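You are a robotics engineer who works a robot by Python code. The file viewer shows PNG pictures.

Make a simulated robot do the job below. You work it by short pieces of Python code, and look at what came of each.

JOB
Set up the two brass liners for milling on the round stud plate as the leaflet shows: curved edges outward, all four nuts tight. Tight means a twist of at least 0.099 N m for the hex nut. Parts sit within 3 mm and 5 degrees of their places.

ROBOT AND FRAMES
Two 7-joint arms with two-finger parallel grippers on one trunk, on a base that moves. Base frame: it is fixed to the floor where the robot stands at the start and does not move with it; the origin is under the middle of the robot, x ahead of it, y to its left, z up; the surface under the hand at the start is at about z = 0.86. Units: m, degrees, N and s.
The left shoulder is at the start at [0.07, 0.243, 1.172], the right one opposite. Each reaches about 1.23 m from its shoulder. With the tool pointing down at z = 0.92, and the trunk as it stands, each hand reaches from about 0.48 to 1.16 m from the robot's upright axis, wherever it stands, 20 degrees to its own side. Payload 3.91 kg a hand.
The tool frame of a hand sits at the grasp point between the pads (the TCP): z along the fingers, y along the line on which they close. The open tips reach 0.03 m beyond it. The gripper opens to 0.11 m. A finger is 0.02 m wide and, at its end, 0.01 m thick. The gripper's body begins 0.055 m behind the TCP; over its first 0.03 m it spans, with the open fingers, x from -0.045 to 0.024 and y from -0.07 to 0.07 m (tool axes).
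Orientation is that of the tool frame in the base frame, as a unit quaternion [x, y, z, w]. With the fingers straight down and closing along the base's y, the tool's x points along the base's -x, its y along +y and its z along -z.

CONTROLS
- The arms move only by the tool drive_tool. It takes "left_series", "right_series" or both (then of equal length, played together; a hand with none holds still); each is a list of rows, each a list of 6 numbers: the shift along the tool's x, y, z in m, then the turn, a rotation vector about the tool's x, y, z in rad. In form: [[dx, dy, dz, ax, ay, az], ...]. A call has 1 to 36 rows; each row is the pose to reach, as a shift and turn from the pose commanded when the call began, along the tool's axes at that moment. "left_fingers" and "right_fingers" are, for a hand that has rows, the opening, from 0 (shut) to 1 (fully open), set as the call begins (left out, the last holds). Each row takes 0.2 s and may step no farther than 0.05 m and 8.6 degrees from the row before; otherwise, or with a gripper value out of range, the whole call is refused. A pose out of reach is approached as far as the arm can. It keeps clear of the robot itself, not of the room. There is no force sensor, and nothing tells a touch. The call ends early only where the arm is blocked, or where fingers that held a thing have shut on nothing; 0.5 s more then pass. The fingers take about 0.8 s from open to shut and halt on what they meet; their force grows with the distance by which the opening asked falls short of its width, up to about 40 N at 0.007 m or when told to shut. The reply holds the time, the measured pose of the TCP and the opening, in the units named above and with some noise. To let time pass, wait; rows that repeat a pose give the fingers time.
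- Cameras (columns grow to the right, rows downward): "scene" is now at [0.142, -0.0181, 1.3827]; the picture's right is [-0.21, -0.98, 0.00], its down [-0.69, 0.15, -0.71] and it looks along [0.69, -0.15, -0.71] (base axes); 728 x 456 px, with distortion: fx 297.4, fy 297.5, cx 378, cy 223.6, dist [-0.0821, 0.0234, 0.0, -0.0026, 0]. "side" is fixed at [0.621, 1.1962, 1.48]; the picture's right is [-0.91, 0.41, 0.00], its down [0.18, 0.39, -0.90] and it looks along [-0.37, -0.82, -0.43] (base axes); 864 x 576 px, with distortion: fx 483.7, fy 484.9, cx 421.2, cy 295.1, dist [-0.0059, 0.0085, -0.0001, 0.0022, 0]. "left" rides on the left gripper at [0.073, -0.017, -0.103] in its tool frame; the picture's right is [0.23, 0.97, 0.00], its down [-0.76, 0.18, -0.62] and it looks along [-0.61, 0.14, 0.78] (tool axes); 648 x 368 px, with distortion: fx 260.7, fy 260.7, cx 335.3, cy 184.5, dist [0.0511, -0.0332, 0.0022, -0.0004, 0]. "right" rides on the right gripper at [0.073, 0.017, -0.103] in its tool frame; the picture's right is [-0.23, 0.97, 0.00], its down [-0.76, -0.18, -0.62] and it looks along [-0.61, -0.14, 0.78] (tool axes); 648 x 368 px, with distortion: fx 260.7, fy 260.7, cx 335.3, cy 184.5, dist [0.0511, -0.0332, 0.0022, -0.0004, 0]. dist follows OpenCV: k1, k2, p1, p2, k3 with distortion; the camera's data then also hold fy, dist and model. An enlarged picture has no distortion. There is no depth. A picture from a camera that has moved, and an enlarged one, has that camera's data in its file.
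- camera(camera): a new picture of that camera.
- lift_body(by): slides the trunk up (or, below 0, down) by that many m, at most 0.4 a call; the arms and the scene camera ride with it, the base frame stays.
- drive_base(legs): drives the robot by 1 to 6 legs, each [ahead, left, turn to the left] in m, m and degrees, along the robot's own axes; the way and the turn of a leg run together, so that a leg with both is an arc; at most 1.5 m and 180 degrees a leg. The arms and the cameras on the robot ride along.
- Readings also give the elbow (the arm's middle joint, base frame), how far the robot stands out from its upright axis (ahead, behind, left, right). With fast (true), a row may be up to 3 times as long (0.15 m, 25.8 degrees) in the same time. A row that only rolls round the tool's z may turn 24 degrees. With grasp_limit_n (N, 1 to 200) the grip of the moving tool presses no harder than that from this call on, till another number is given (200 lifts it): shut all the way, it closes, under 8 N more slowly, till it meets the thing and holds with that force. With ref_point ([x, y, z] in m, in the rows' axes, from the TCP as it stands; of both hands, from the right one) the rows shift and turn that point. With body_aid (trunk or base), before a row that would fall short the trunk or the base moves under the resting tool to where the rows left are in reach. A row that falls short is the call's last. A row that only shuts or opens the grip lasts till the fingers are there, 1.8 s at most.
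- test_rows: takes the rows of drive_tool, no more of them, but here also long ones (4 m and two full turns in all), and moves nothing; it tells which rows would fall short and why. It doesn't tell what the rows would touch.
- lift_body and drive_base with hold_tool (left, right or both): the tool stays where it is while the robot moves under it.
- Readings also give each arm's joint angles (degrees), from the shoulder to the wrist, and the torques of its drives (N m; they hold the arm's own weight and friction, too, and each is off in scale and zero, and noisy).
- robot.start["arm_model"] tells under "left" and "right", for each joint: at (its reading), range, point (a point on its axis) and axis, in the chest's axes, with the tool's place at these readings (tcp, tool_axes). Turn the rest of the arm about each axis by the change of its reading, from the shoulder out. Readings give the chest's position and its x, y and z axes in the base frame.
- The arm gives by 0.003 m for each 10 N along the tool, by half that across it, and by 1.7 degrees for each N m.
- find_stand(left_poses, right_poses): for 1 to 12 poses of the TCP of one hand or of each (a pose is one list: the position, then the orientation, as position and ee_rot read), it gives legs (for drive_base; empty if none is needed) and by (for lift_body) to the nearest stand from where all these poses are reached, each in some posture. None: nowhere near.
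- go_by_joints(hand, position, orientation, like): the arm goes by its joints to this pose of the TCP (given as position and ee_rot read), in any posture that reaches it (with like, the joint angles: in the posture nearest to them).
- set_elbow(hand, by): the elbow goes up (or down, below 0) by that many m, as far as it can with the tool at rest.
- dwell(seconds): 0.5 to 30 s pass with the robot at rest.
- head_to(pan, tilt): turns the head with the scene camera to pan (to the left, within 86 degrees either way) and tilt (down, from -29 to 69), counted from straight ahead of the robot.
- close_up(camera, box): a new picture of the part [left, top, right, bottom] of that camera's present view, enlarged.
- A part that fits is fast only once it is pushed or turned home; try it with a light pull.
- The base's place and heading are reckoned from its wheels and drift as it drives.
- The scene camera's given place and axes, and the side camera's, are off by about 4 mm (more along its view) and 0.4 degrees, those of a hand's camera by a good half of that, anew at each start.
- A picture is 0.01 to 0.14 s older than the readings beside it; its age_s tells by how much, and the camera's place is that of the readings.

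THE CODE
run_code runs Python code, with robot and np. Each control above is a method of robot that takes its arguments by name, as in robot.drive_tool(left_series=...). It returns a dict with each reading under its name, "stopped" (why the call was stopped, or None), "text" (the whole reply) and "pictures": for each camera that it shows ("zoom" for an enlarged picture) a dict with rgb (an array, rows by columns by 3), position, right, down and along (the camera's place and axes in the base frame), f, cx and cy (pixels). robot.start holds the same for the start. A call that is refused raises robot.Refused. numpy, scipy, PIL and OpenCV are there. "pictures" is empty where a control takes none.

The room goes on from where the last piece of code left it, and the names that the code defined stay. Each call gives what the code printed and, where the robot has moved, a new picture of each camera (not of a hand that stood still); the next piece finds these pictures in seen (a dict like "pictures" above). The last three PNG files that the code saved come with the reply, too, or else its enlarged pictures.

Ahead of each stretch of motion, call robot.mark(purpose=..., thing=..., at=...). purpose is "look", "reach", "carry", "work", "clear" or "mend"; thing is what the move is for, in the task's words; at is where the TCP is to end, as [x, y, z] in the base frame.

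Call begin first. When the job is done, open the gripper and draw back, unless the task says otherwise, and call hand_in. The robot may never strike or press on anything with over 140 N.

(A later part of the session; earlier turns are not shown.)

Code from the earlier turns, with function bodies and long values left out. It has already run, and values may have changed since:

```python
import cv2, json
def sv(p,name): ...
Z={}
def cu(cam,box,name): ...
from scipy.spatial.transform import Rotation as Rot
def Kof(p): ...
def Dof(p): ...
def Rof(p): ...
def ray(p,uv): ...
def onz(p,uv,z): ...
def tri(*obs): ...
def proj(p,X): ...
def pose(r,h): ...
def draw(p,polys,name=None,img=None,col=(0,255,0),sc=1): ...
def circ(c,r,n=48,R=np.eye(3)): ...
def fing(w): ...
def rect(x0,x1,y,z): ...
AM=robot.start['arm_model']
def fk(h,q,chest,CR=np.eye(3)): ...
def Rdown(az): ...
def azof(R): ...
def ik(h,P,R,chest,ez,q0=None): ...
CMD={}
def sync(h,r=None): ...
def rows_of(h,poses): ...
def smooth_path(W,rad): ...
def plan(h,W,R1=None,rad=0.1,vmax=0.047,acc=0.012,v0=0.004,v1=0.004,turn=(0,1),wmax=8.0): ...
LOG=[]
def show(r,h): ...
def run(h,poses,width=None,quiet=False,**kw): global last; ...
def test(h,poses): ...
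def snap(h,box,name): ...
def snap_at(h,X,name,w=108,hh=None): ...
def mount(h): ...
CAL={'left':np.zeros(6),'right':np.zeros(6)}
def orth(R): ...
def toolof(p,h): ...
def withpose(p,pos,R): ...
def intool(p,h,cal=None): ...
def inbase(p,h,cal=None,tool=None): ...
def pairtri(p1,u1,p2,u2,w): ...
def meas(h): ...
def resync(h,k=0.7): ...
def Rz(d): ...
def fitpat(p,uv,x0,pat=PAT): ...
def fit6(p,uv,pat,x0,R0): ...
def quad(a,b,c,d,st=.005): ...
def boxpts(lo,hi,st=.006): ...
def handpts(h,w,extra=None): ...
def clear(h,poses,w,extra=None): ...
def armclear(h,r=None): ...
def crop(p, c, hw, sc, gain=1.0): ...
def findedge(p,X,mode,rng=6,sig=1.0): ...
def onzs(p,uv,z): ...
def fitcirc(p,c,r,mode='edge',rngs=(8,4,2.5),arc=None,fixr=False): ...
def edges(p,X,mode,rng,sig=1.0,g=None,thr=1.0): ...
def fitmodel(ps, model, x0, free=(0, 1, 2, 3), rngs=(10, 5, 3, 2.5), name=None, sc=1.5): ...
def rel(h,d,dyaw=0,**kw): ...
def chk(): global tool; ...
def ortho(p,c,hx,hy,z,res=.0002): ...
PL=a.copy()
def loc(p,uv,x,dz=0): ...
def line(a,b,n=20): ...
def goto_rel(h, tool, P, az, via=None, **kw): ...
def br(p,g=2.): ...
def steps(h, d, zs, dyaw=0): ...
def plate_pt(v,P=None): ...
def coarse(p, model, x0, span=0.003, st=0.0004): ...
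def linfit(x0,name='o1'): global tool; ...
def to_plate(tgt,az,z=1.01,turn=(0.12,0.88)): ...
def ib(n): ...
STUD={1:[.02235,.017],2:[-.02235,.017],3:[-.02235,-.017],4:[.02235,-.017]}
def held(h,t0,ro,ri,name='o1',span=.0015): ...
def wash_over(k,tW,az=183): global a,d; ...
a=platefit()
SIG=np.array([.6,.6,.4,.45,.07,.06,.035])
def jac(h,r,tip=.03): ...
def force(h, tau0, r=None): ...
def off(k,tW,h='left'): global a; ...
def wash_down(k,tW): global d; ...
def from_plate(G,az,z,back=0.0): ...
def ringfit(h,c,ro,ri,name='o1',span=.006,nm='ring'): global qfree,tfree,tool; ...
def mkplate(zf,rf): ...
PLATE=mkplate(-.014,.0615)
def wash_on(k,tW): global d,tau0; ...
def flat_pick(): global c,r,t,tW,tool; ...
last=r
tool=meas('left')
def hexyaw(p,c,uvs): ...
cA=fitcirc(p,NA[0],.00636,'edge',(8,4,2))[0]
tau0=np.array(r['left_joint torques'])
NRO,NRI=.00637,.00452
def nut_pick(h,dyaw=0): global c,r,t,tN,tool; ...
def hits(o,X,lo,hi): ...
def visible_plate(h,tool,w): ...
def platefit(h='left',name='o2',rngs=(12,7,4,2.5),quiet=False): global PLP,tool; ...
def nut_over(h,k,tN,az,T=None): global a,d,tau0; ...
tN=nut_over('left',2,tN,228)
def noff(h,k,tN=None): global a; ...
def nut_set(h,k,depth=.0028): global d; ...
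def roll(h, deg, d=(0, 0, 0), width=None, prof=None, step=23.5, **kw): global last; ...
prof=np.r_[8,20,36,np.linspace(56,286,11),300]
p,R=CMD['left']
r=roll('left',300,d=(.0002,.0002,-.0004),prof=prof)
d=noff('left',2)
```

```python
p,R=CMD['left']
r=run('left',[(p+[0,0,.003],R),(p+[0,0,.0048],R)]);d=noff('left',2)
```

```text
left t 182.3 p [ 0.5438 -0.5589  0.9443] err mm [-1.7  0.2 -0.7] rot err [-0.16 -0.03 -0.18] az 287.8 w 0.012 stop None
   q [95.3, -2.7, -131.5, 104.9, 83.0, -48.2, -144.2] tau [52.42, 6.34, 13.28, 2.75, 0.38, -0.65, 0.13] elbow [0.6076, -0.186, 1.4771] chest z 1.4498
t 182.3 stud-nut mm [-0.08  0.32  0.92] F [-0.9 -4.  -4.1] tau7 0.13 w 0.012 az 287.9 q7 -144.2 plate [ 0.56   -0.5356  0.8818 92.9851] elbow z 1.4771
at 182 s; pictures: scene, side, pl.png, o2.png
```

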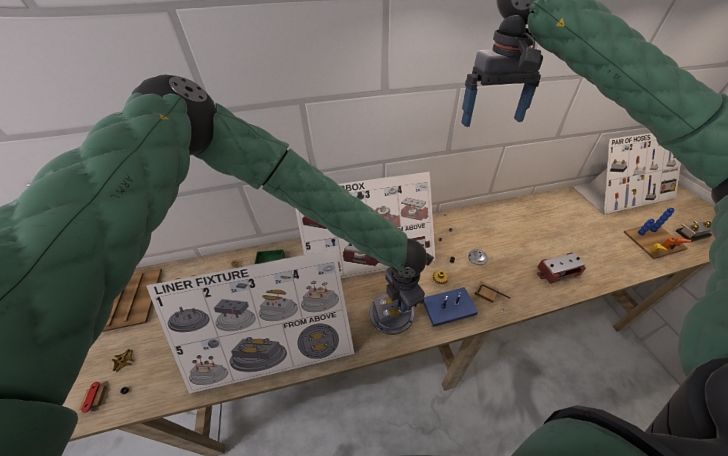

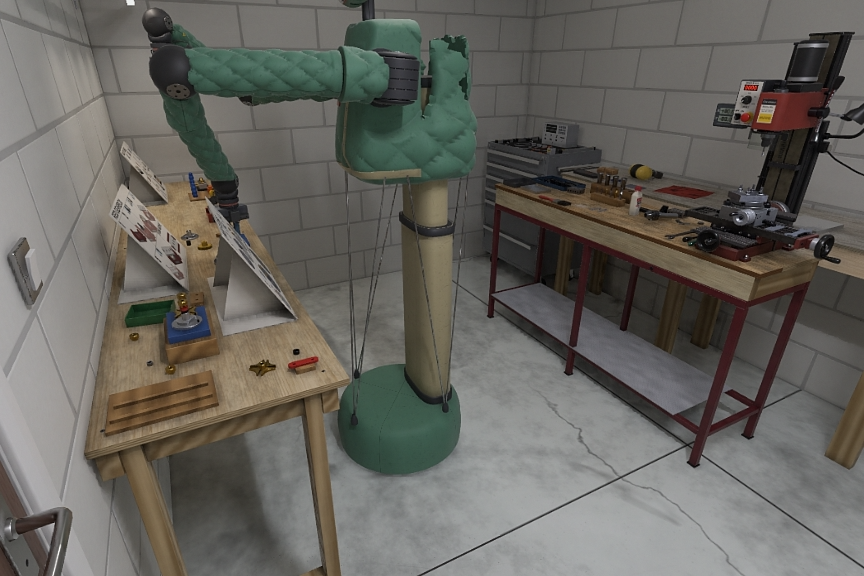

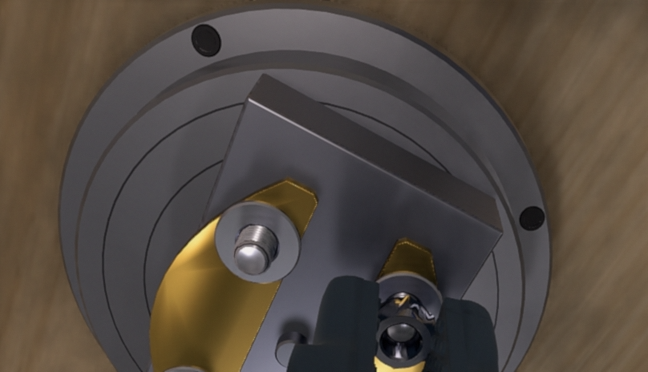

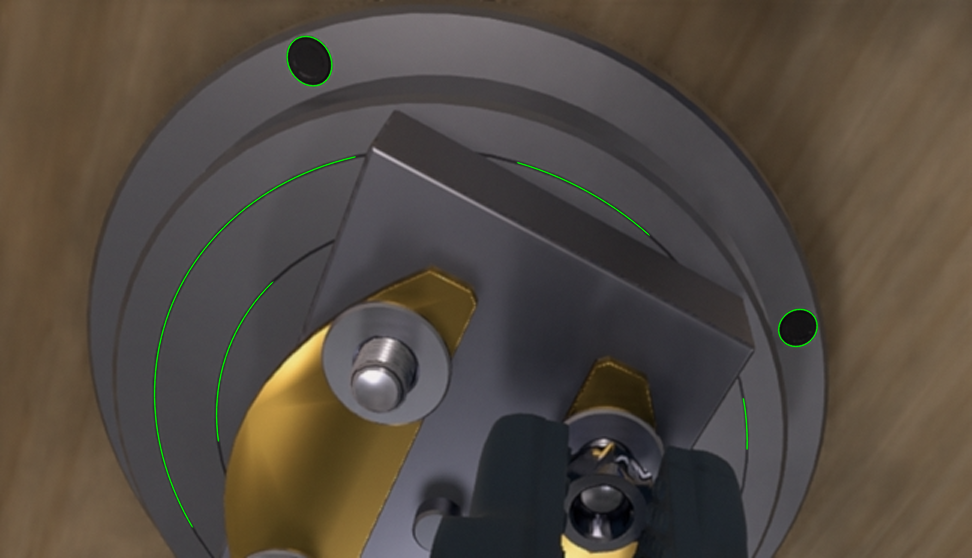

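```python
def gfeat(h,q):
    m=AM[h];R=np.eye(3);t=np.zeros(3);P=[];A=[];Rs=[]
    for i in range(7):
        p=np.array(m['point'][i]);a_=np.array(m['axis'][i]);a_=a_/np.linalg.norm(a_);P.append(R@p+t);A.append(R@a_)
        Ri=Rot.from_rotvec(a_*np.radians(q[i]-m['at'][i])).as_matrix();t=R@(p-Ri@p)+t;R=R@Ri;Rs.append(R)
    Y=np.zeros((7,35));g=np.array([0,0,9.81])
    for j in range(7):
        for i in range(j,7):
            Y[j,4*i]=A[j]@np.cross(P[i]-P[j],g)
            for k in range(3):Y[j,4*i+1+k]=A[j]@np.cross(Rs[i][:,k],g)*.1
        Y[j,28+j]=SIG[j]*3
    return Y
GP={}
def gfit(h,L):
    Y=np.vstack([gfeat(h,l[h+'_joint angles'])/SIG[:,None] for l in L]);y=np.concatenate([np.array(l[h+'_joint torques'])/SIG for l in L]);w=np.ones(len(y))
    for it in range(8):
        x=np.linalg.solve((Y*w[:,None]).T@Y+np.eye(35)*.3,(Y*w[:,None]).T@y);e=((Y@x-y).reshape(-1,7)**2).mean(1);w=np.repeat(1/(1+(e/2)**2),7)
    GP[h]=x;return np.median(abs((Y@x-y).reshape(-1,7)),0)*1.48*SIG
print(gfit('left',LOG))
def force(h,tau0=None,r=None):
    r=r or last;J=jac(h,r)[:3,:6];t0=gfeat(h,r[h+'_joint angles'])@GP[h] if h in GP else tau0
    dt=(np.array(r[h+'_joint torques'])-t0)[:6]
    return -np.linalg.lstsq(J.T/SIG[:6,None],dt/SIG[:6],rcond=None)[0]
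for l in LOG[-5:]:print(force('left',r=l).round(1))
T7={'left':np.median([l['left_joint torques'][6] for l in LOG]),'right':np.median([l['right_joint torques'][6] for l in LOG])};print(T7)
def sprof(deg,step=23.8):
    n=int(np.ceil(abs(deg)/step+.3));w=np.ones(n)
    if n>2:w[0]=w[-1]=.85
    return np.cumsum(w)/w.sum()*deg
def back(h,deg,extra=(0,0,0)):
    F=force(h,tau0);dd=F*np.array([.00015,.00015,.00028])*.8+np.array(extra)
    return roll(h,-deg,d=dd,width=.0205,prof=np.r_[0,sprof(-deg)])
r=back('left',300);show(r,'left');d=noff('left',2)
c,t=ringfit('left',plate_pt(STUD[2]+[.032-.00095+.0067],a),NRO,NRI,span=.001);print('nut top over plate',(tool[0]+tool[1]@tfree-a[:3])@Rz(a[3]))
```

```text
[0.4175 0.6023 0.2699 0.3422 0.0778 0.0776 0.0444]
[-0.1  0.2  0.2]
[-0.1  0.2  0.2]
[ 0.9 -0.3  7. ]
[ 1.2 -0.4  9.8]
[ 1.1 -3.8 -8.4]
{'left': np.float64(0.19), 'right': np.float64(0.04)}
left t 186.0 p [ 0.5429 -0.5592  0.9458] err mm [-2.7  0.3  2.7] rot err [0.06 0.15 0.16] az 228.2 w 0.02 stop None
   q [68.2, 11.2, -102.8, 104.7, 64.1, -79.9, 145.9] tau [44.55, -1.43, 16.01, 7.61, -0.13, -0.32, 0.11] elbow [0.5661, -0.0677, 1.2456] chest z 1.4502
t 186.0 stud-nut mm [ 0.99 -0.47  0.7 ] F [-0.8 -1.3 -0.8] tau7 0.11 w 0.02 az 228.2 q7 145.9 plate [ 0.5592 -0.5363  0.8825 92.9066] elbow z 1.2456
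ring [ 0.5432 -0.5596  0.9203] (162, 0.2) in tool [ 0.0001 -0.0011  0.0246] | free z [ 0.0001 -0.0011  0.0246] (162, 0.2)
nut top over plate [-0.0225  0.0171  0.0378]
at 186 s; pictures: scene, left, side, o2.png, ring.png, o1.png
```

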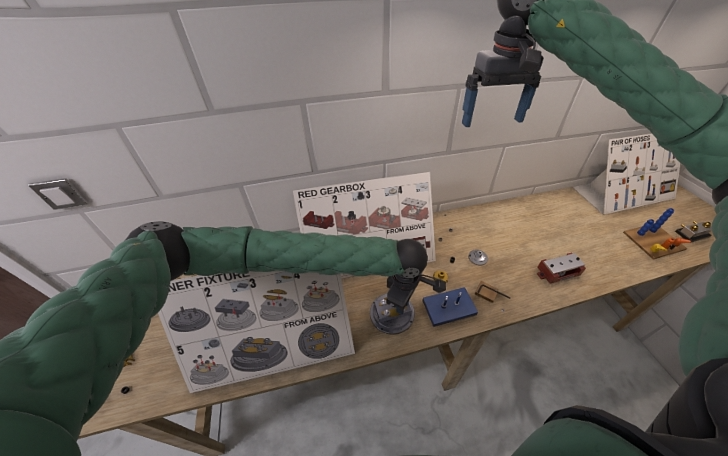

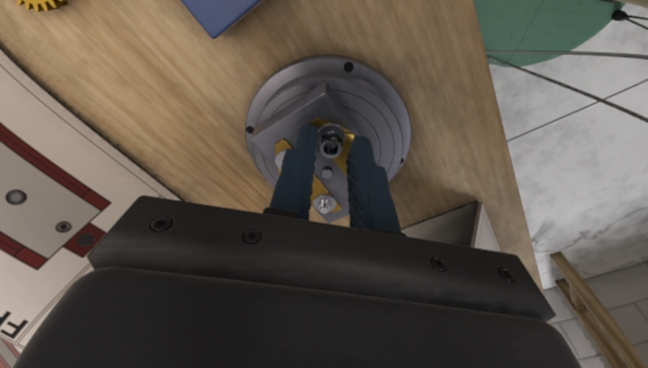

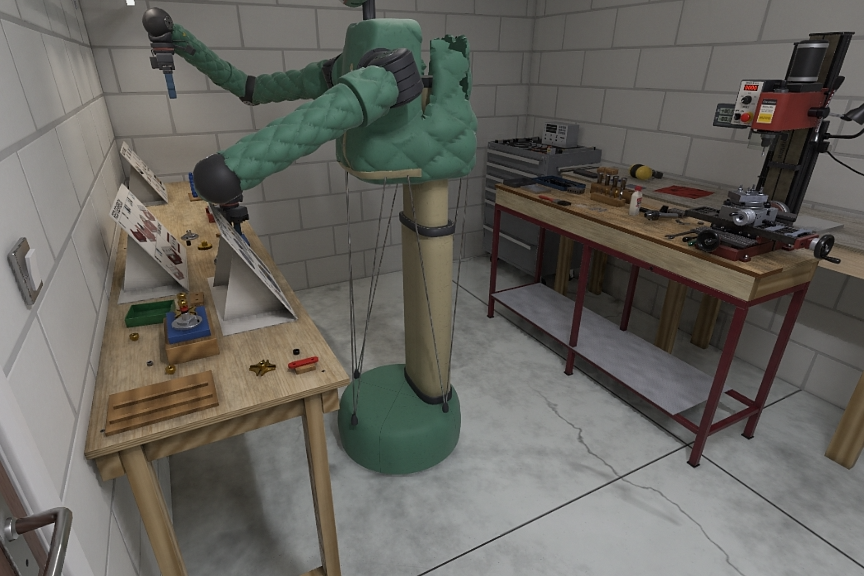

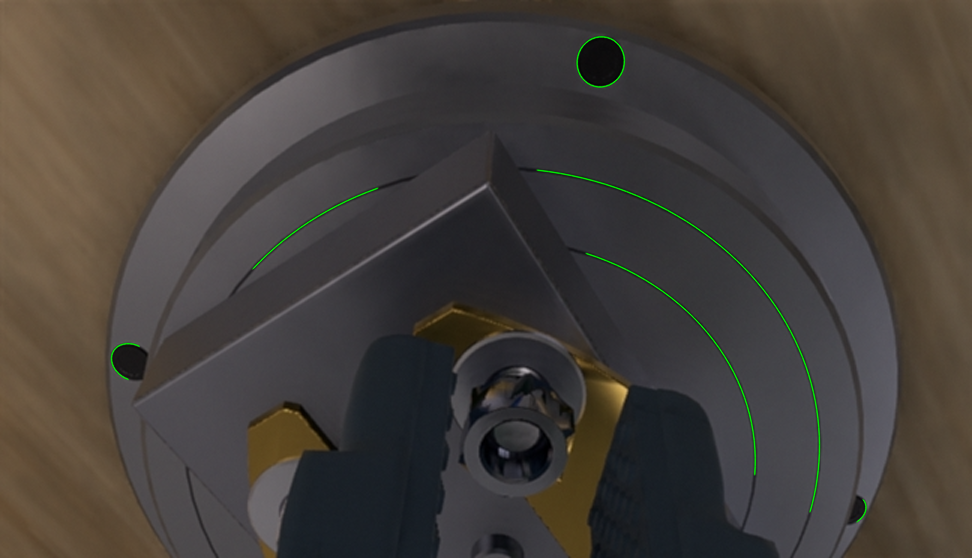

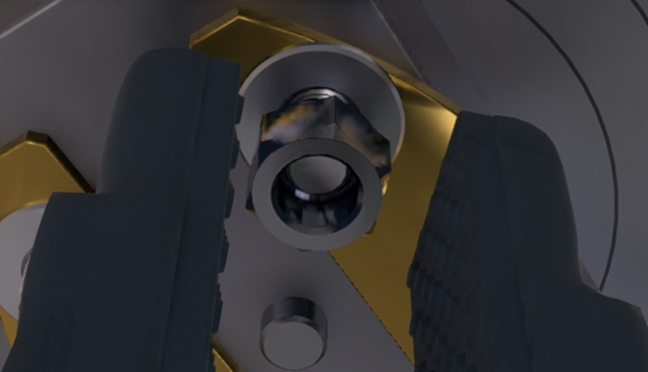

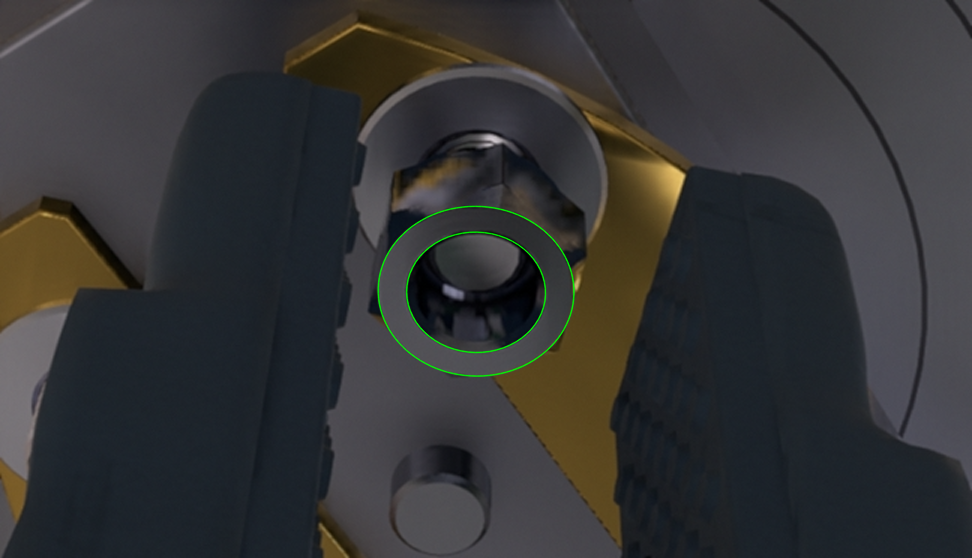

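```python
print(armclear('left'))
p=cu('side',[190,270,334,366],'d5n')
g0=cv2.cvtColor(Z['d5']['rgb'],cv2.COLOR_RGB2GRAY).astype(np.float32);g1=cv2.cvtColor(p['rgb'],cv2.COLOR_RGB2GRAY).astype(np.float32)
def leafcheck():
    g1=cv2.cvtColor(robot.close_up(camera='side',box=[190,270,334,366])['pictures']['zoom']['rgb'],cv2.COLOR_RGB2GRAY).astype(np.float32)
    return [np.round(cv2.phaseCorrelate(g0[s].copy(),g1[s].copy(),cv2.createHanningWindow(g0[s].shape[::-1],cv2.CV_32F))[0],2) for s in (np.s_[20:250,400:640],np.s_[20:120,80:200])]
print(leafcheck())
cu('side',[170,130,290,260],'c2');
```

```text
{'leaf': 74, 'red': 286, 'geneva': 265, 'wall': 326, 'blue': 234, 'switch': 453}
[array([ 0.02, -0.03]), array([ 0.08, -0.02])]
at 186 s; pictures: d5n.png, c2.png
```

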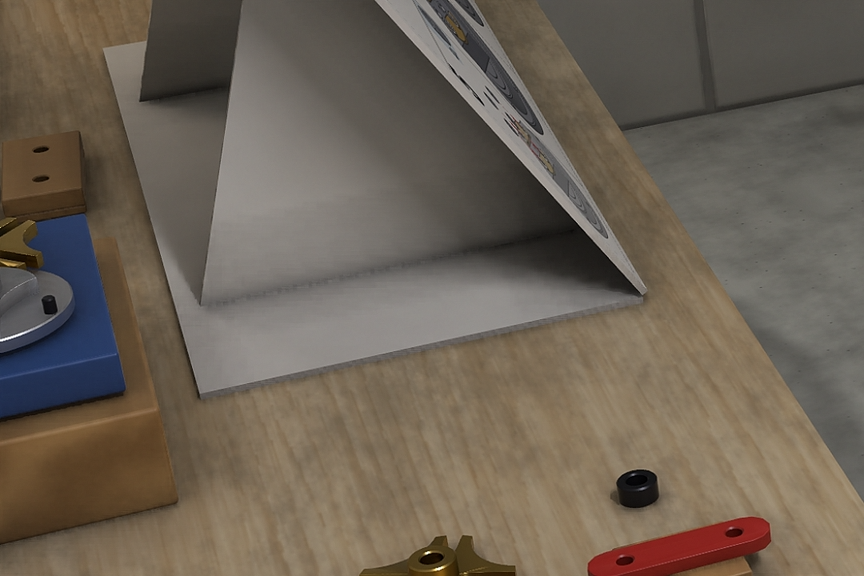

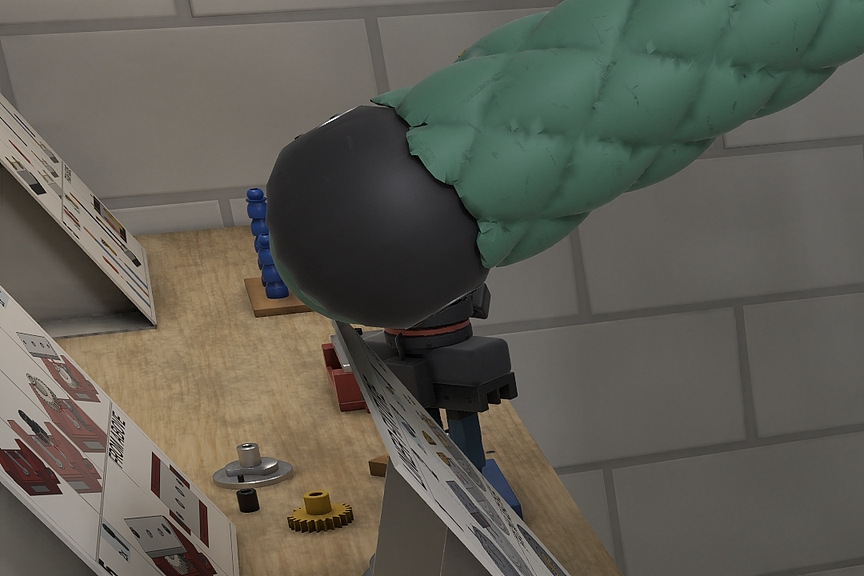

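```python
def fwd(h,deg,d0,d1,prof=None,**kw):
    # shift by d0 and shut the fingers, then roll by deg with a shift d1
    global last
    prof=sprof(deg) if prof is None else prof
    p,R=CMD[h];a0=R.T@np.array(d0,float);a1=R.T@np.array(d1,float)
    rows=([list(map(float,np.r_[a0,0,0,0]))]*(2 if np.linalg.norm(d0)>0 else 1))+[list(map(float,np.r_[a0+a1*x/deg,0,0,np.radians(x)])) for x in prof]
    r=robot.drive_tool(**{h+'_series':rows,h+'_fingers':0.0},**kw);last=r;LOG.append({k:v for k,v in r.items() if k!='pictures'})
    CMD[h]=(p+np.array(d0)+np.array(d1),R@Rz(deg))
    if r['stopped']:
        print(r['text']);sync(h);raise RuntimeError('stopped')
    return r
gfit('left',LOG)
p,R=CMD['left']
r=run('left',[(p+np.r_[d[:2]*.9,-.0002],R)]*2,width=0);d=noff('left',2)
r=roll('left',300,d=(-.0006,-.0003,-.0003));d=noff('left',2);held('left',tN,NRO,NRI);print(r['left_joint angles'])
```

```text
left t 187.0 p [ 0.5441 -0.559   0.9443] err mm [-2.4  0.9  1.4] rot err [ 0.31  0.14 -0.35] az 227.6 w 0.0119 stop None
   q [68.4, 11.1, -102.9, 104.4, 64.5, -79.9, 145.2] tau [47.84, -1.61, 15.93, 6.79, -0.48, 0.59, 0.23] elbow [0.5669, -0.0677, 1.2467] chest z 1.4499
t 187.0 stud-nut mm [-0.01 -0.08  0.52] F [-2.3  2.7  0.6] tau7 0.23 w 0.0119 az 227.7 q7 145.2 plate [ 0.5598 -0.5359  0.882  92.973 ] elbow z 1.2467
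t 190.3 stud-nut mm [-0.04 -0.17  1.77] F [-1.4  5.4 -0.6] tau7 0.25 w 0.0119 az 287.4 q7 -145.5 plate [ 0.5589 -0.5354  0.882  92.8154] elbow z 1.4535
held [ 0.0006 -0.0001  0.0243] (137, 0.44)
[93.0, -0.8, -128.8, 104.8, 81.4, -51.8, -145.5]
at 190 s; pictures: scene, left, side, o2.png, ring.png, o1.png
```

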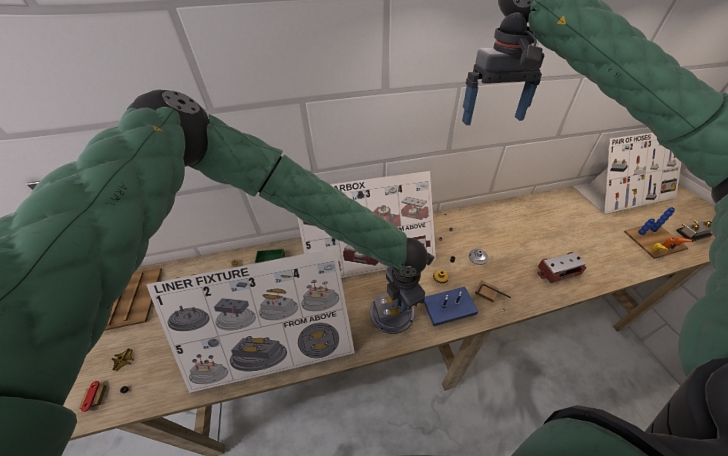

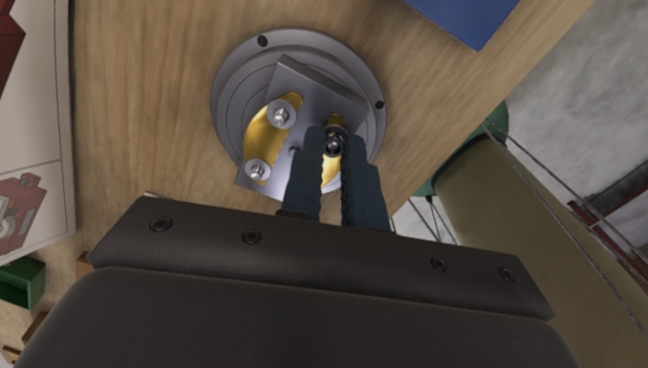

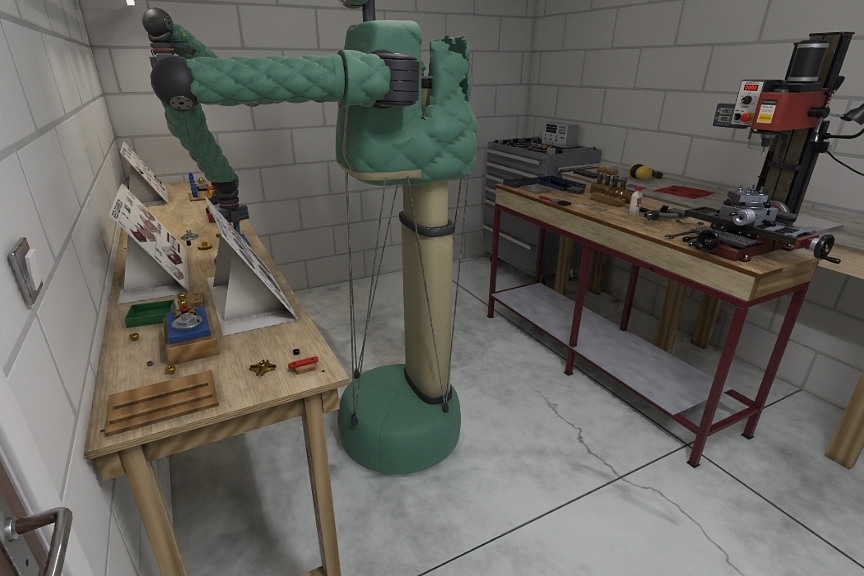

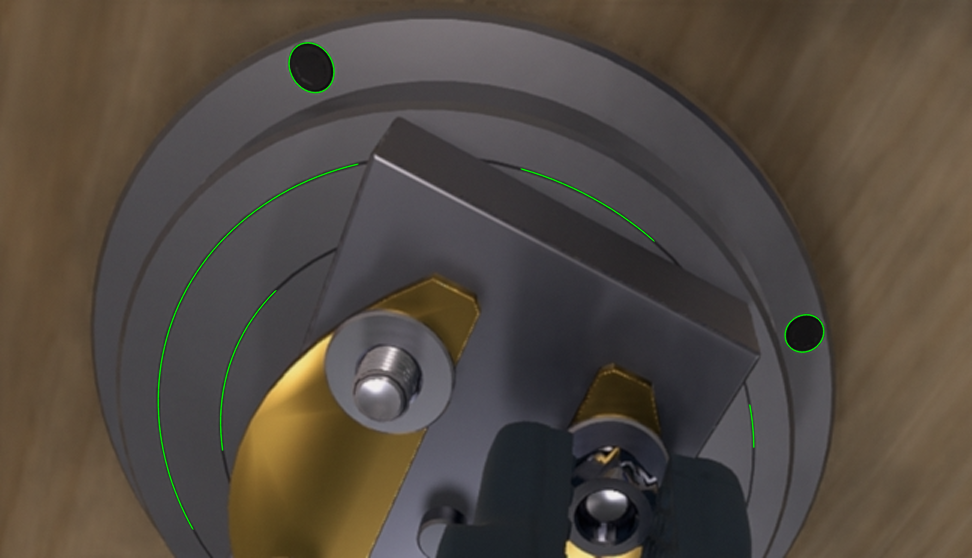

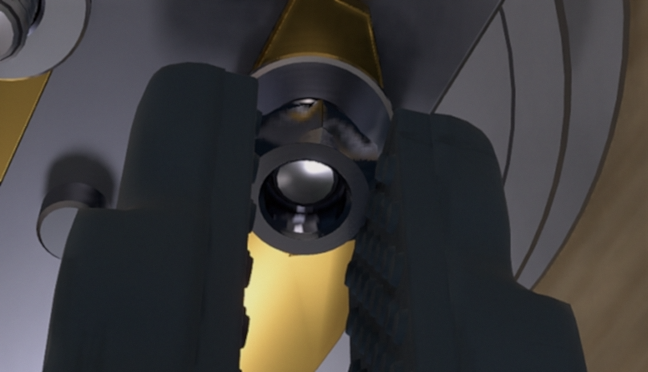

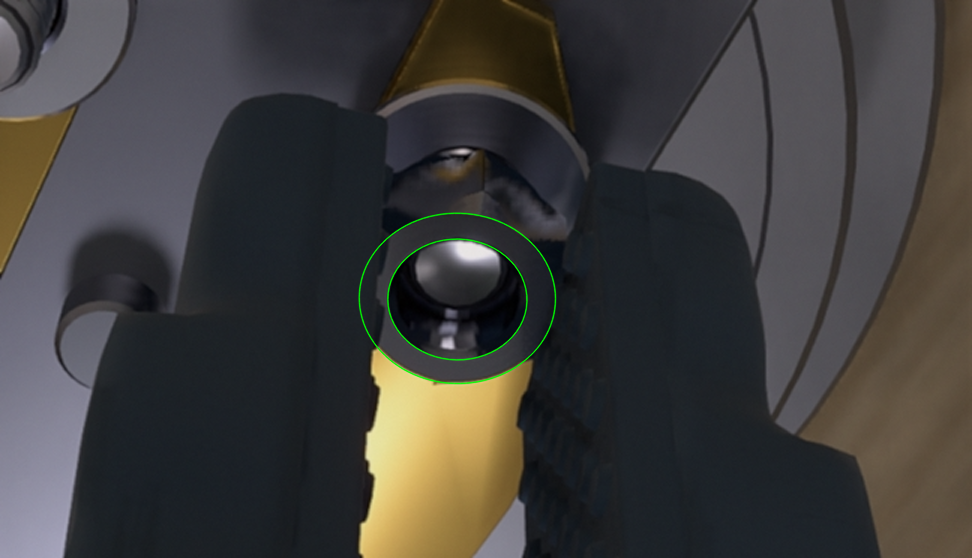

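```python
def nuttop(h,k,zguess,name='o1'):
    c,t=ringfit(h,plate_pt(STUD[k]+[zguess],a),NRO,NRI,span=.0012,name=name)
    # height at which the line of sight through the nut's centre meets the stud's axis
    o=tool[0]+tool[1]@(mount(h)[0]+CAL[h][:3]);v=c-o;s=plate_pt(STUD[k]+[0],a);u=((s-o)[:2]@v[:2])/(v[:2]@v[:2]);z1=(o+u*v)[2]-a[2]
    z2=(tool[0]+tool[1]@tfree)[2]-a[2];print('nut top over plate mm: by axis %.2f, by size %.2f'%(z1*1000,z2*1000));return (z1+z2)/2
def backj(h,k,deg,ztop):
    global last
    az=azof(CMD[h][1])+deg;P=plate_pt(STUD[k]+[ztop+.0245]);q=np.array(last[h+'_joint angles'],float);q[6]+=deg if h=='left' else -deg
    r=robot.go_by_joints(hand=h,position=P.tolist(),orientation=Rot.from_matrix(Rdown(az)).as_quat().tolist(),like=q.tolist())
    last=r;LOG.append({k_:v for k_,v in r.items() if k_!='pictures'});CMD[h]=(P,Rdown(az))
    if r['stopped']:
        print(r['text']);sync(h);raise RuntimeError('stopped')
    return r
r=run('left',[CMD['left']],width=.022);d=noff('left',2);zt=nuttop('left',2,.03655)
r=backj('left',2,300,zt);show(r,'left');print(r['text'][-300:]);d=noff('left',2);zt=nuttop('left',2,zt)
```

```text
left t 191.0 p [ 0.5442 -0.5608  0.9444] err mm [-1.7 -0.6  1.8] rot err [-0.25  0.04 -0.18] az 287.8 w 0.0222 stop None
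   q [92.9, -0.6, -128.6, 104.8, 81.4, -51.6, -145.3] tau [49.74, 3.59, 12.95, 1.97, -0.02, 0.15, 0.23] elbow [0.6113, -0.1702, 1.4547] chest z 1.4473
t 191.0 stud-nut mm [-0.09  2.09  0.99] F [-0.1  0.4 -0.1] tau7 0.23 w 0.0222 az 287.8 q7 -145.3 plate [ 0.56   -0.5352  0.8824 92.9867] elbow z 1.4547
ring [ 0.5441 -0.5585  0.919 ] (159, 0.28) in tool [-0.0017 -0.0005  0.0255] | free z [-0.0016 -0.0005  0.0254] (160, 0.29)
nut top over plate mm: by axis 36.43, by size 36.66
left t 198.8 p [ 0.5438 -0.5599  0.9438] err mm [ 0.  -0.9  0.6] rot err [ 0.31  0.14 -0.1 ] az 227.9 w 0.0222 stop None
   q [90.2, 1.1, -126.3, 104.5, 79.3, -55.1, 154.3] tau [49.64, 2.73, 13.5, 2.11, 0.15, 0.04, 0.13] elbow [0.6115, -0.1561, 1.436] chest z 1.4502
1.3979]
trunk travel left (down, up): [-0.896, 0.044]
robot x, y, heading: [0.0037, -0.3838, 0.6]
stands out: [0.715, 0.27, 0.32, 0.812]
chest position: [0.0141, -0.3901, 1.4502]
chest axes: [[0.9999, 0.01, -0.0093], [-0.0099, 0.9999, 0.0043], [0.0093, -0.0042, 0.9999]]
head pan, tilt: [-12.1, 44.5]
t 198.8 stud-nut mm [ 0.25 -0.3   1.93] F [ 0.2 -0.2 -0.7] tau7 0.13 w 0.0222 az 227.9 q7 154.3 plate [ 0.5596 -0.5364  0.8831 92.8949] elbow z 1.436
ring [ 0.5437 -0.5597  0.9197] (159, 0.23) in tool [ 0.0004 -0.0004  0.0246] | free z [ 0.0004 -0.0005  0.0245] (159, 0.24)
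nut top over plate mm: by axis 36.34, by size 36.60
at 199 s; pictures: scene, left, side, o2.png, ring.png, o1.png
```

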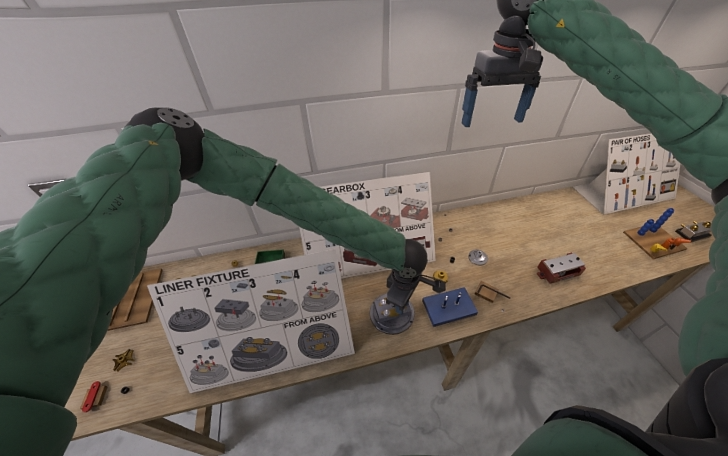

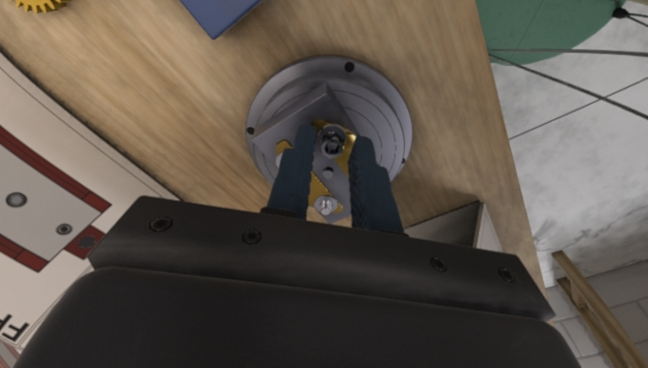

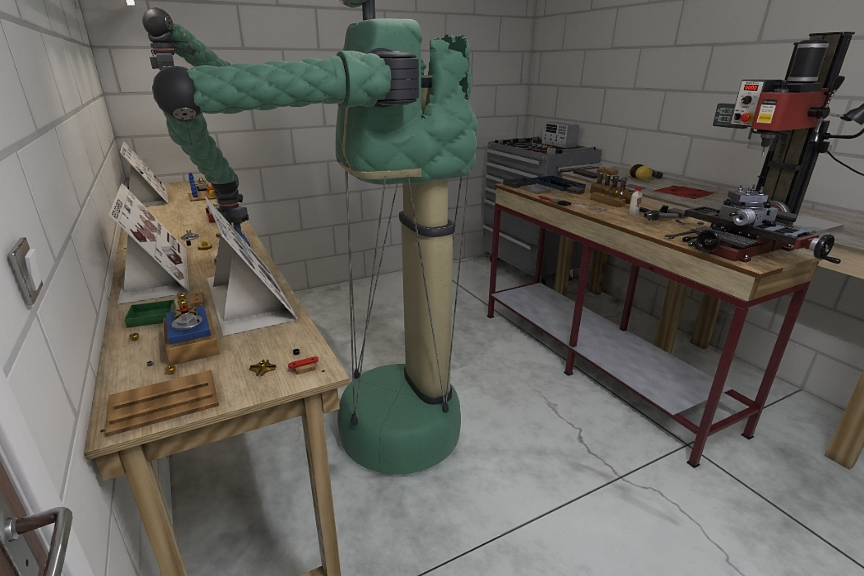

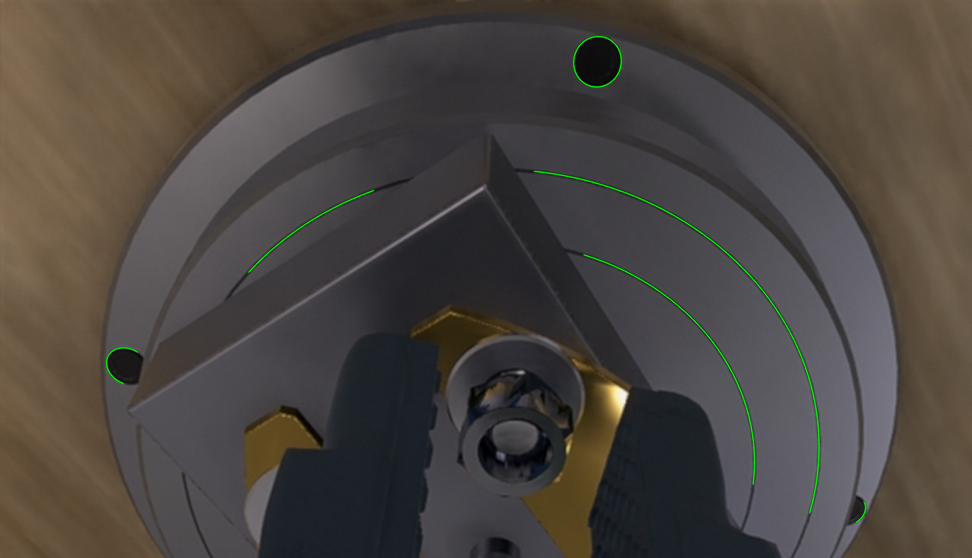

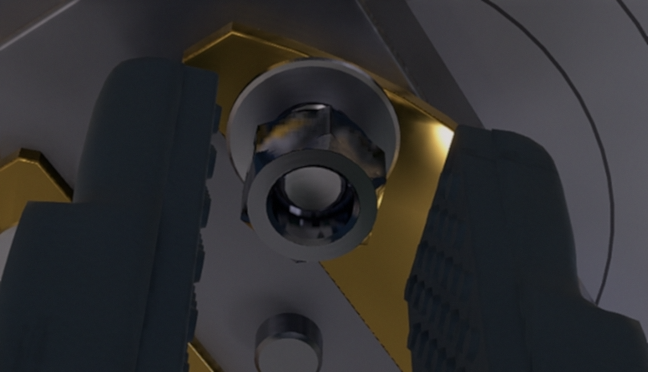

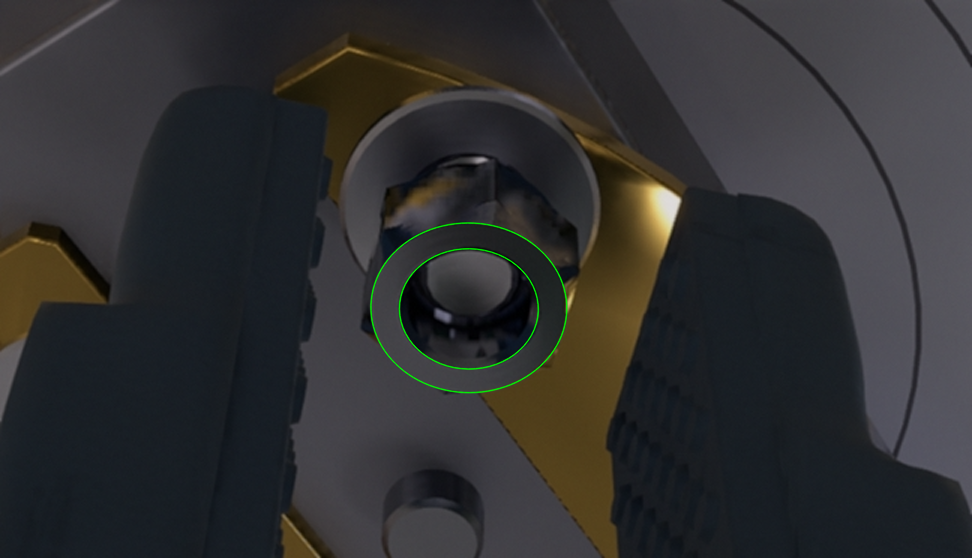

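```python
D1={'left':np.array([0,0,-.00115]),'right':np.array([0,0,-.00125])}
def cycle(h,k,deg=300):
    global d,zt,tN
    e=tool[1]@(np.r_[tfree[:2],0]);e[2]=0
    d0=e*.9 if np.linalg.norm(e)>.0005 else np.zeros(3)
    r=fwd(h,deg,d0,D1[h]*deg/300);d=noff(h,k);F=force(h,tau0)
    assert np.linalg.norm(F)<14 and r[h+'_width']<.0128 and abs(r[h+'_joint torques'][6]-T7[h])<.16
    D1[h]=D1[h]+.3*F*np.array([.0002,.0002,.00028])
    r=run(h,[CMD[h]],width=.0215,quiet=True);zt-=.0015*deg/360
    r=backj(h,k,deg,zt);d=noff(h,k);z=nuttop(h,k,zt);print(armclear(h)['leaf']);assert abs(z-zt)<.0006
    zt=(zt+z)/2
tN=np.array([0,0,.0245])
for i in range(3): cycle('left',2)
print(zt,D1)
```

```text
t 202.8 stud-nut mm [ 0.19 -0.53  3.34] F [0.1 3.6 1.6] tau7 0.19 w 0.0118 az 287.9 q7 -144.9 plate [ 0.5598 -0.5356  0.8823 92.8894] elbow z 1.4664
t 211.7 stud-nut mm [ 0.48 -0.57  3.46] F [ 0.5 -0.6 -1.4] tau7 0.17 w 0.021 az 228.0 q7 155.0 plate [ 0.5593 -0.5366  0.883  92.9531] elbow z 1.4485
ring [ 0.5434 -0.5597  0.9183] (161, 0.25) in tool [ 0.0001 -0.0006  0.0245] | free z [ 0.0002 -0.0006  0.0243] (161, 0.25)
nut top over plate mm: by axis 35.28, by size 35.39
122
t 215.5 stud-nut mm [ 0.15 -0.26  4.48] F [ 0.1 -1.4 -5.4] tau7 0.26 w 0.0119 az 287.9 q7 -145.0 plate [ 0.5605 -0.5365  0.8817 92.9728] elbow z 1.4683
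t 223.8 stud-nut mm [ 0.24 -0.52  4.39] F [0.2 0.  0.6] tau7 0.16 w 0.0208 az 227.8 q7 154.4 plate [ 0.5594 -0.5354  0.883  92.8931] elbow z 1.4446
ring [ 0.5436 -0.5585  0.917 ] (162, 0.32) in tool [ 0.0001 -0.0004  0.0248] | free z [ 0.0005 -0.0005  0.0242] (162, 0.31)
nut top over plate mm: by axis 34.17, by size 34.61
121
t 227.5 stud-nut mm [ 0.25 -0.6   5.92] F [ 0.7  2.2 -3.1] tau7 0.16 w 0.0121 az 288.0 q7 -144.2 plate [ 0.5602 -0.5365  0.8824 92.9714] elbow z 1.4693
t 236.2 stud-nut mm [ 0.09 -0.15  6.04] F [ 0.1 -0.2 -0.7] tau7 0.13 w 0.0212 az 227.9 q7 154.8 plate [ 0.5598 -0.5359  0.8826 92.9542] elbow z 1.4453
ring [ 0.544  -0.559   0.9156] (162, 0.34) in tool [-0.     -0.      0.0242] | free z [ 0.0004 -0.0001  0.0235] (158, 0.27)
nut top over plate mm: by axis 33.09, by size 33.61
121
0.033153645058514064 {'left': array([ 0.0001,  0.0003, -0.0017]), 'right': array([ 0.    ,  0.    , -0.0013])}
at 236 s; pictures: scene, left, side, o2.png, ring.png, o1.png
```

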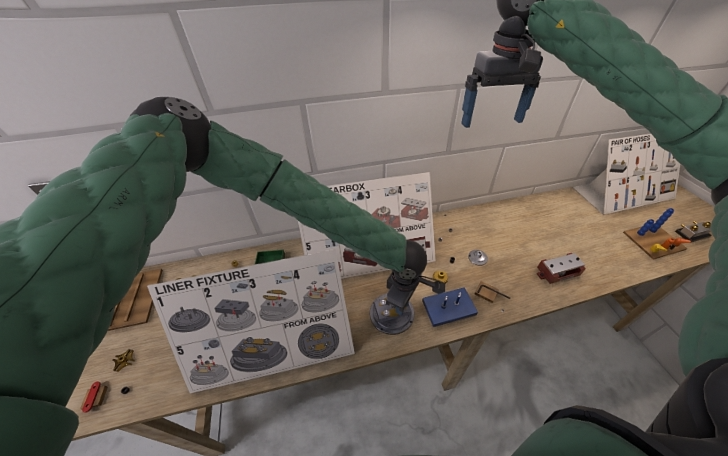

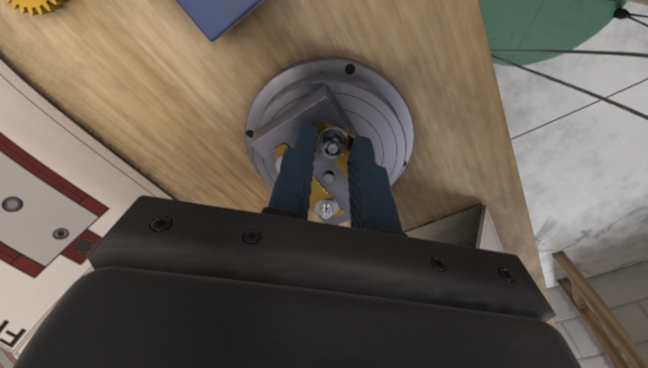

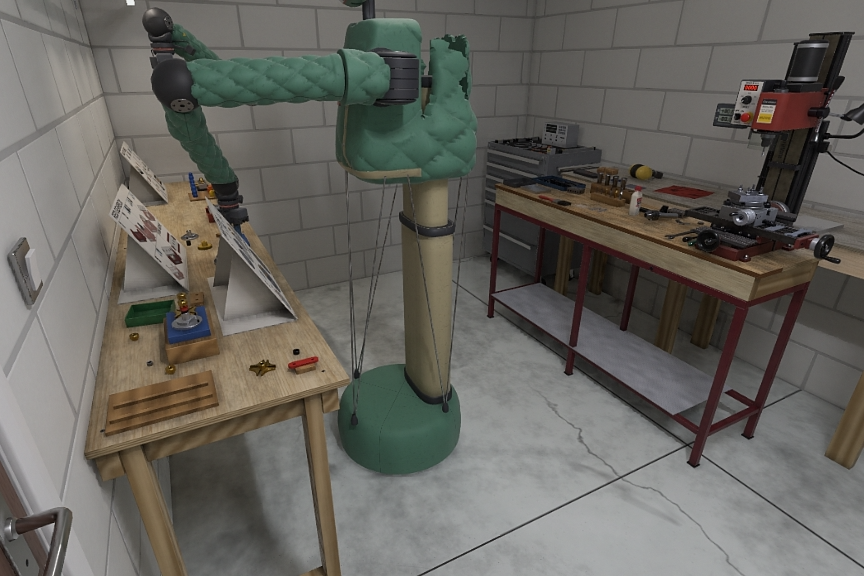

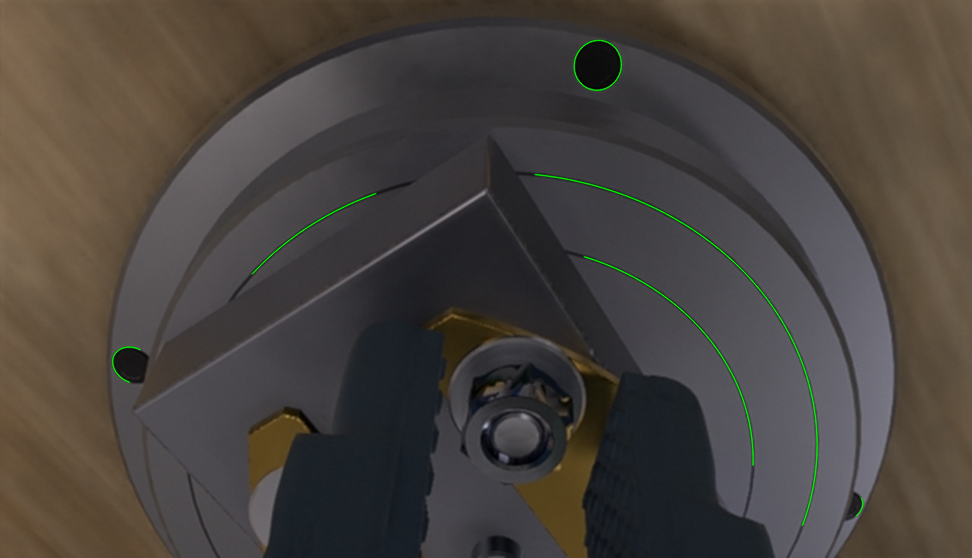

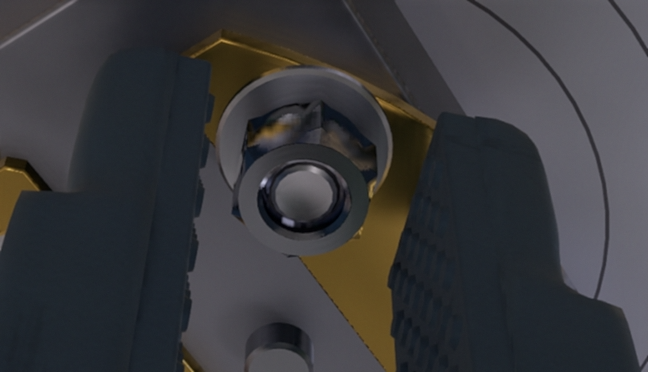

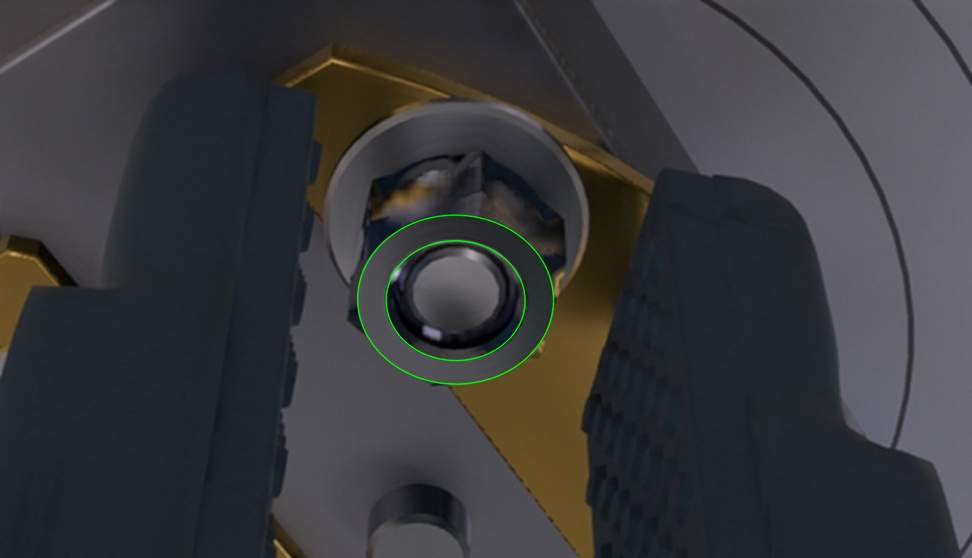

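```python
def nuttop(h,k,zguess,name='o1'):
    c,t=ringfit(h,plate_pt(STUD[k]+[zguess],a),NRO,NRI,span=.0012,name=name)
    o=tool[0]+tool[1]@(mount(h)[0]+CAL[h][:3]);v=c-o;s=plate_pt(STUD[k]+[0],a);u=((s-o)[:2]@v[:2])/(v[:2]@v[:2]);z1=(o+u*v)[2]-a[2]
    z2=(tool[0]+tool[1]@tfree)[2]-a[2];print('nut top over plate mm: by axis %.2f, by size %.2f'%(z1*1000,z2*1000));return z1
def backj(h,k,deg,ztop):
    global last
    az=azof(CMD[h][1])+deg;P=plate_pt(STUD[k]+[ztop+.0248])+BO[h];q=np.array(last[h+'_joint angles'],float);q[6]+=deg if h=='left' else -deg
    r=robot.go_by_joints(hand=h,position=P.tolist(),orientation=Rot.from_matrix(Rdown(az)).as_quat().tolist(),like=q.tolist())
    last=r;LOG.append({k_:v for k_,v in r.items() if k_!='pictures'});CMD[h]=(P,Rdown(az))
    if r['stopped']:
        print(r['text']);sync(h);raise RuntimeError('stopped')
    return r
BO={'left':np.array([.00025,-.00035,0]),'right':np.zeros(3)}
def cycle(h,k,deg=300,bdeg=None):
    global d,zt,tN
    e=np.r_[d[:2],0];d0=e*.9 if np.linalg.norm(e)>.0006 else np.zeros(3)
    r=fwd(h,deg,d0,D1[h]*deg/300);d=noff(h,k);F=force(h,tau0)
    assert np.linalg.norm(F)<14 and r[h+'_width']<.0128 and abs(r[h+'_joint torques'][6]-T7[h])<.16
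    D1[h]=D1[h]+.25*F*np.array([.0002,.0002,.00028])
    r=run(h,[CMD[h]],width=.0215,quiet=True);zt-=.00125*deg/360
    r=backj(h,k,bdeg or deg,zt);d=noff(h,k);z=nuttop(h,k,zt);print(armclear(h)['leaf']);assert abs(z-zt)<.0006
    zt=(zt+z)/2
zt=.0331;D1['left'][2]=-.0014
cycle('left',2);print(zt)
c,t=ringfit('left',plate_pt(STUD[4]+[.0243],a),.00863,.00467,span=.001,name='o3',nm='t');print('washer top',(tool[0]+tool[1]@tfree-a[:3])@Rz(a[3]))
p=ib('nAb');print('nut height',[(round(hh*1000,1),(np.linalg.norm((onzs(p,[(148,258),(199.3,189),(278.3,178.7)],cA[2]-hh)-cA)[:,:2],axis=1)*1000).round(2)) for hh in(.0055,.006,.0065)])
```

```text
t 239.8 stud-nut mm [ 0.21 -0.51  6.53] F [0.6 1.3 3.4] tau7 0.2 w 0.0117 az 288.0 q7 -144.5 plate [ 0.5597 -0.5353  0.8825 92.9867] elbow z 1.4702
t 248.0 stud-nut mm [ 0.18 -0.54  6.52] F [-0.2 -0.2 -0.8] tau7 0.21 w 0.0211 az 227.9 q7 154.8 plate [ 0.5603 -0.5356  0.8825 92.982 ] elbow z 1.4468
ring [ 0.5445 -0.5587  0.9145] (162, 0.34) in tool [ 0.0002 -0.0004  0.0246] | free z [ 0.0005 -0.0005  0.0242] (162, 0.34)
nut top over plate mm: by axis 32.17, by size 32.51
119
0.032115205924331494
ring [ 0.5762 -0.5122  0.9068] (150, 0.23) in tool [-0.0556  0.0072  0.0324] | free z [-0.0557  0.0072  0.0325] (151, 0.21)
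washer top [ 0.0227 -0.0172  0.0242]
nut height [(5.5, array([7.91, 8.03, 7.68])), (6.0, array([7.66, 7.74, 7.64])), (6.5, array([7.42, 7.45, 7.61]))]
at 248 s; pictures: scene, side, o1.png, t.png, o3.png
```

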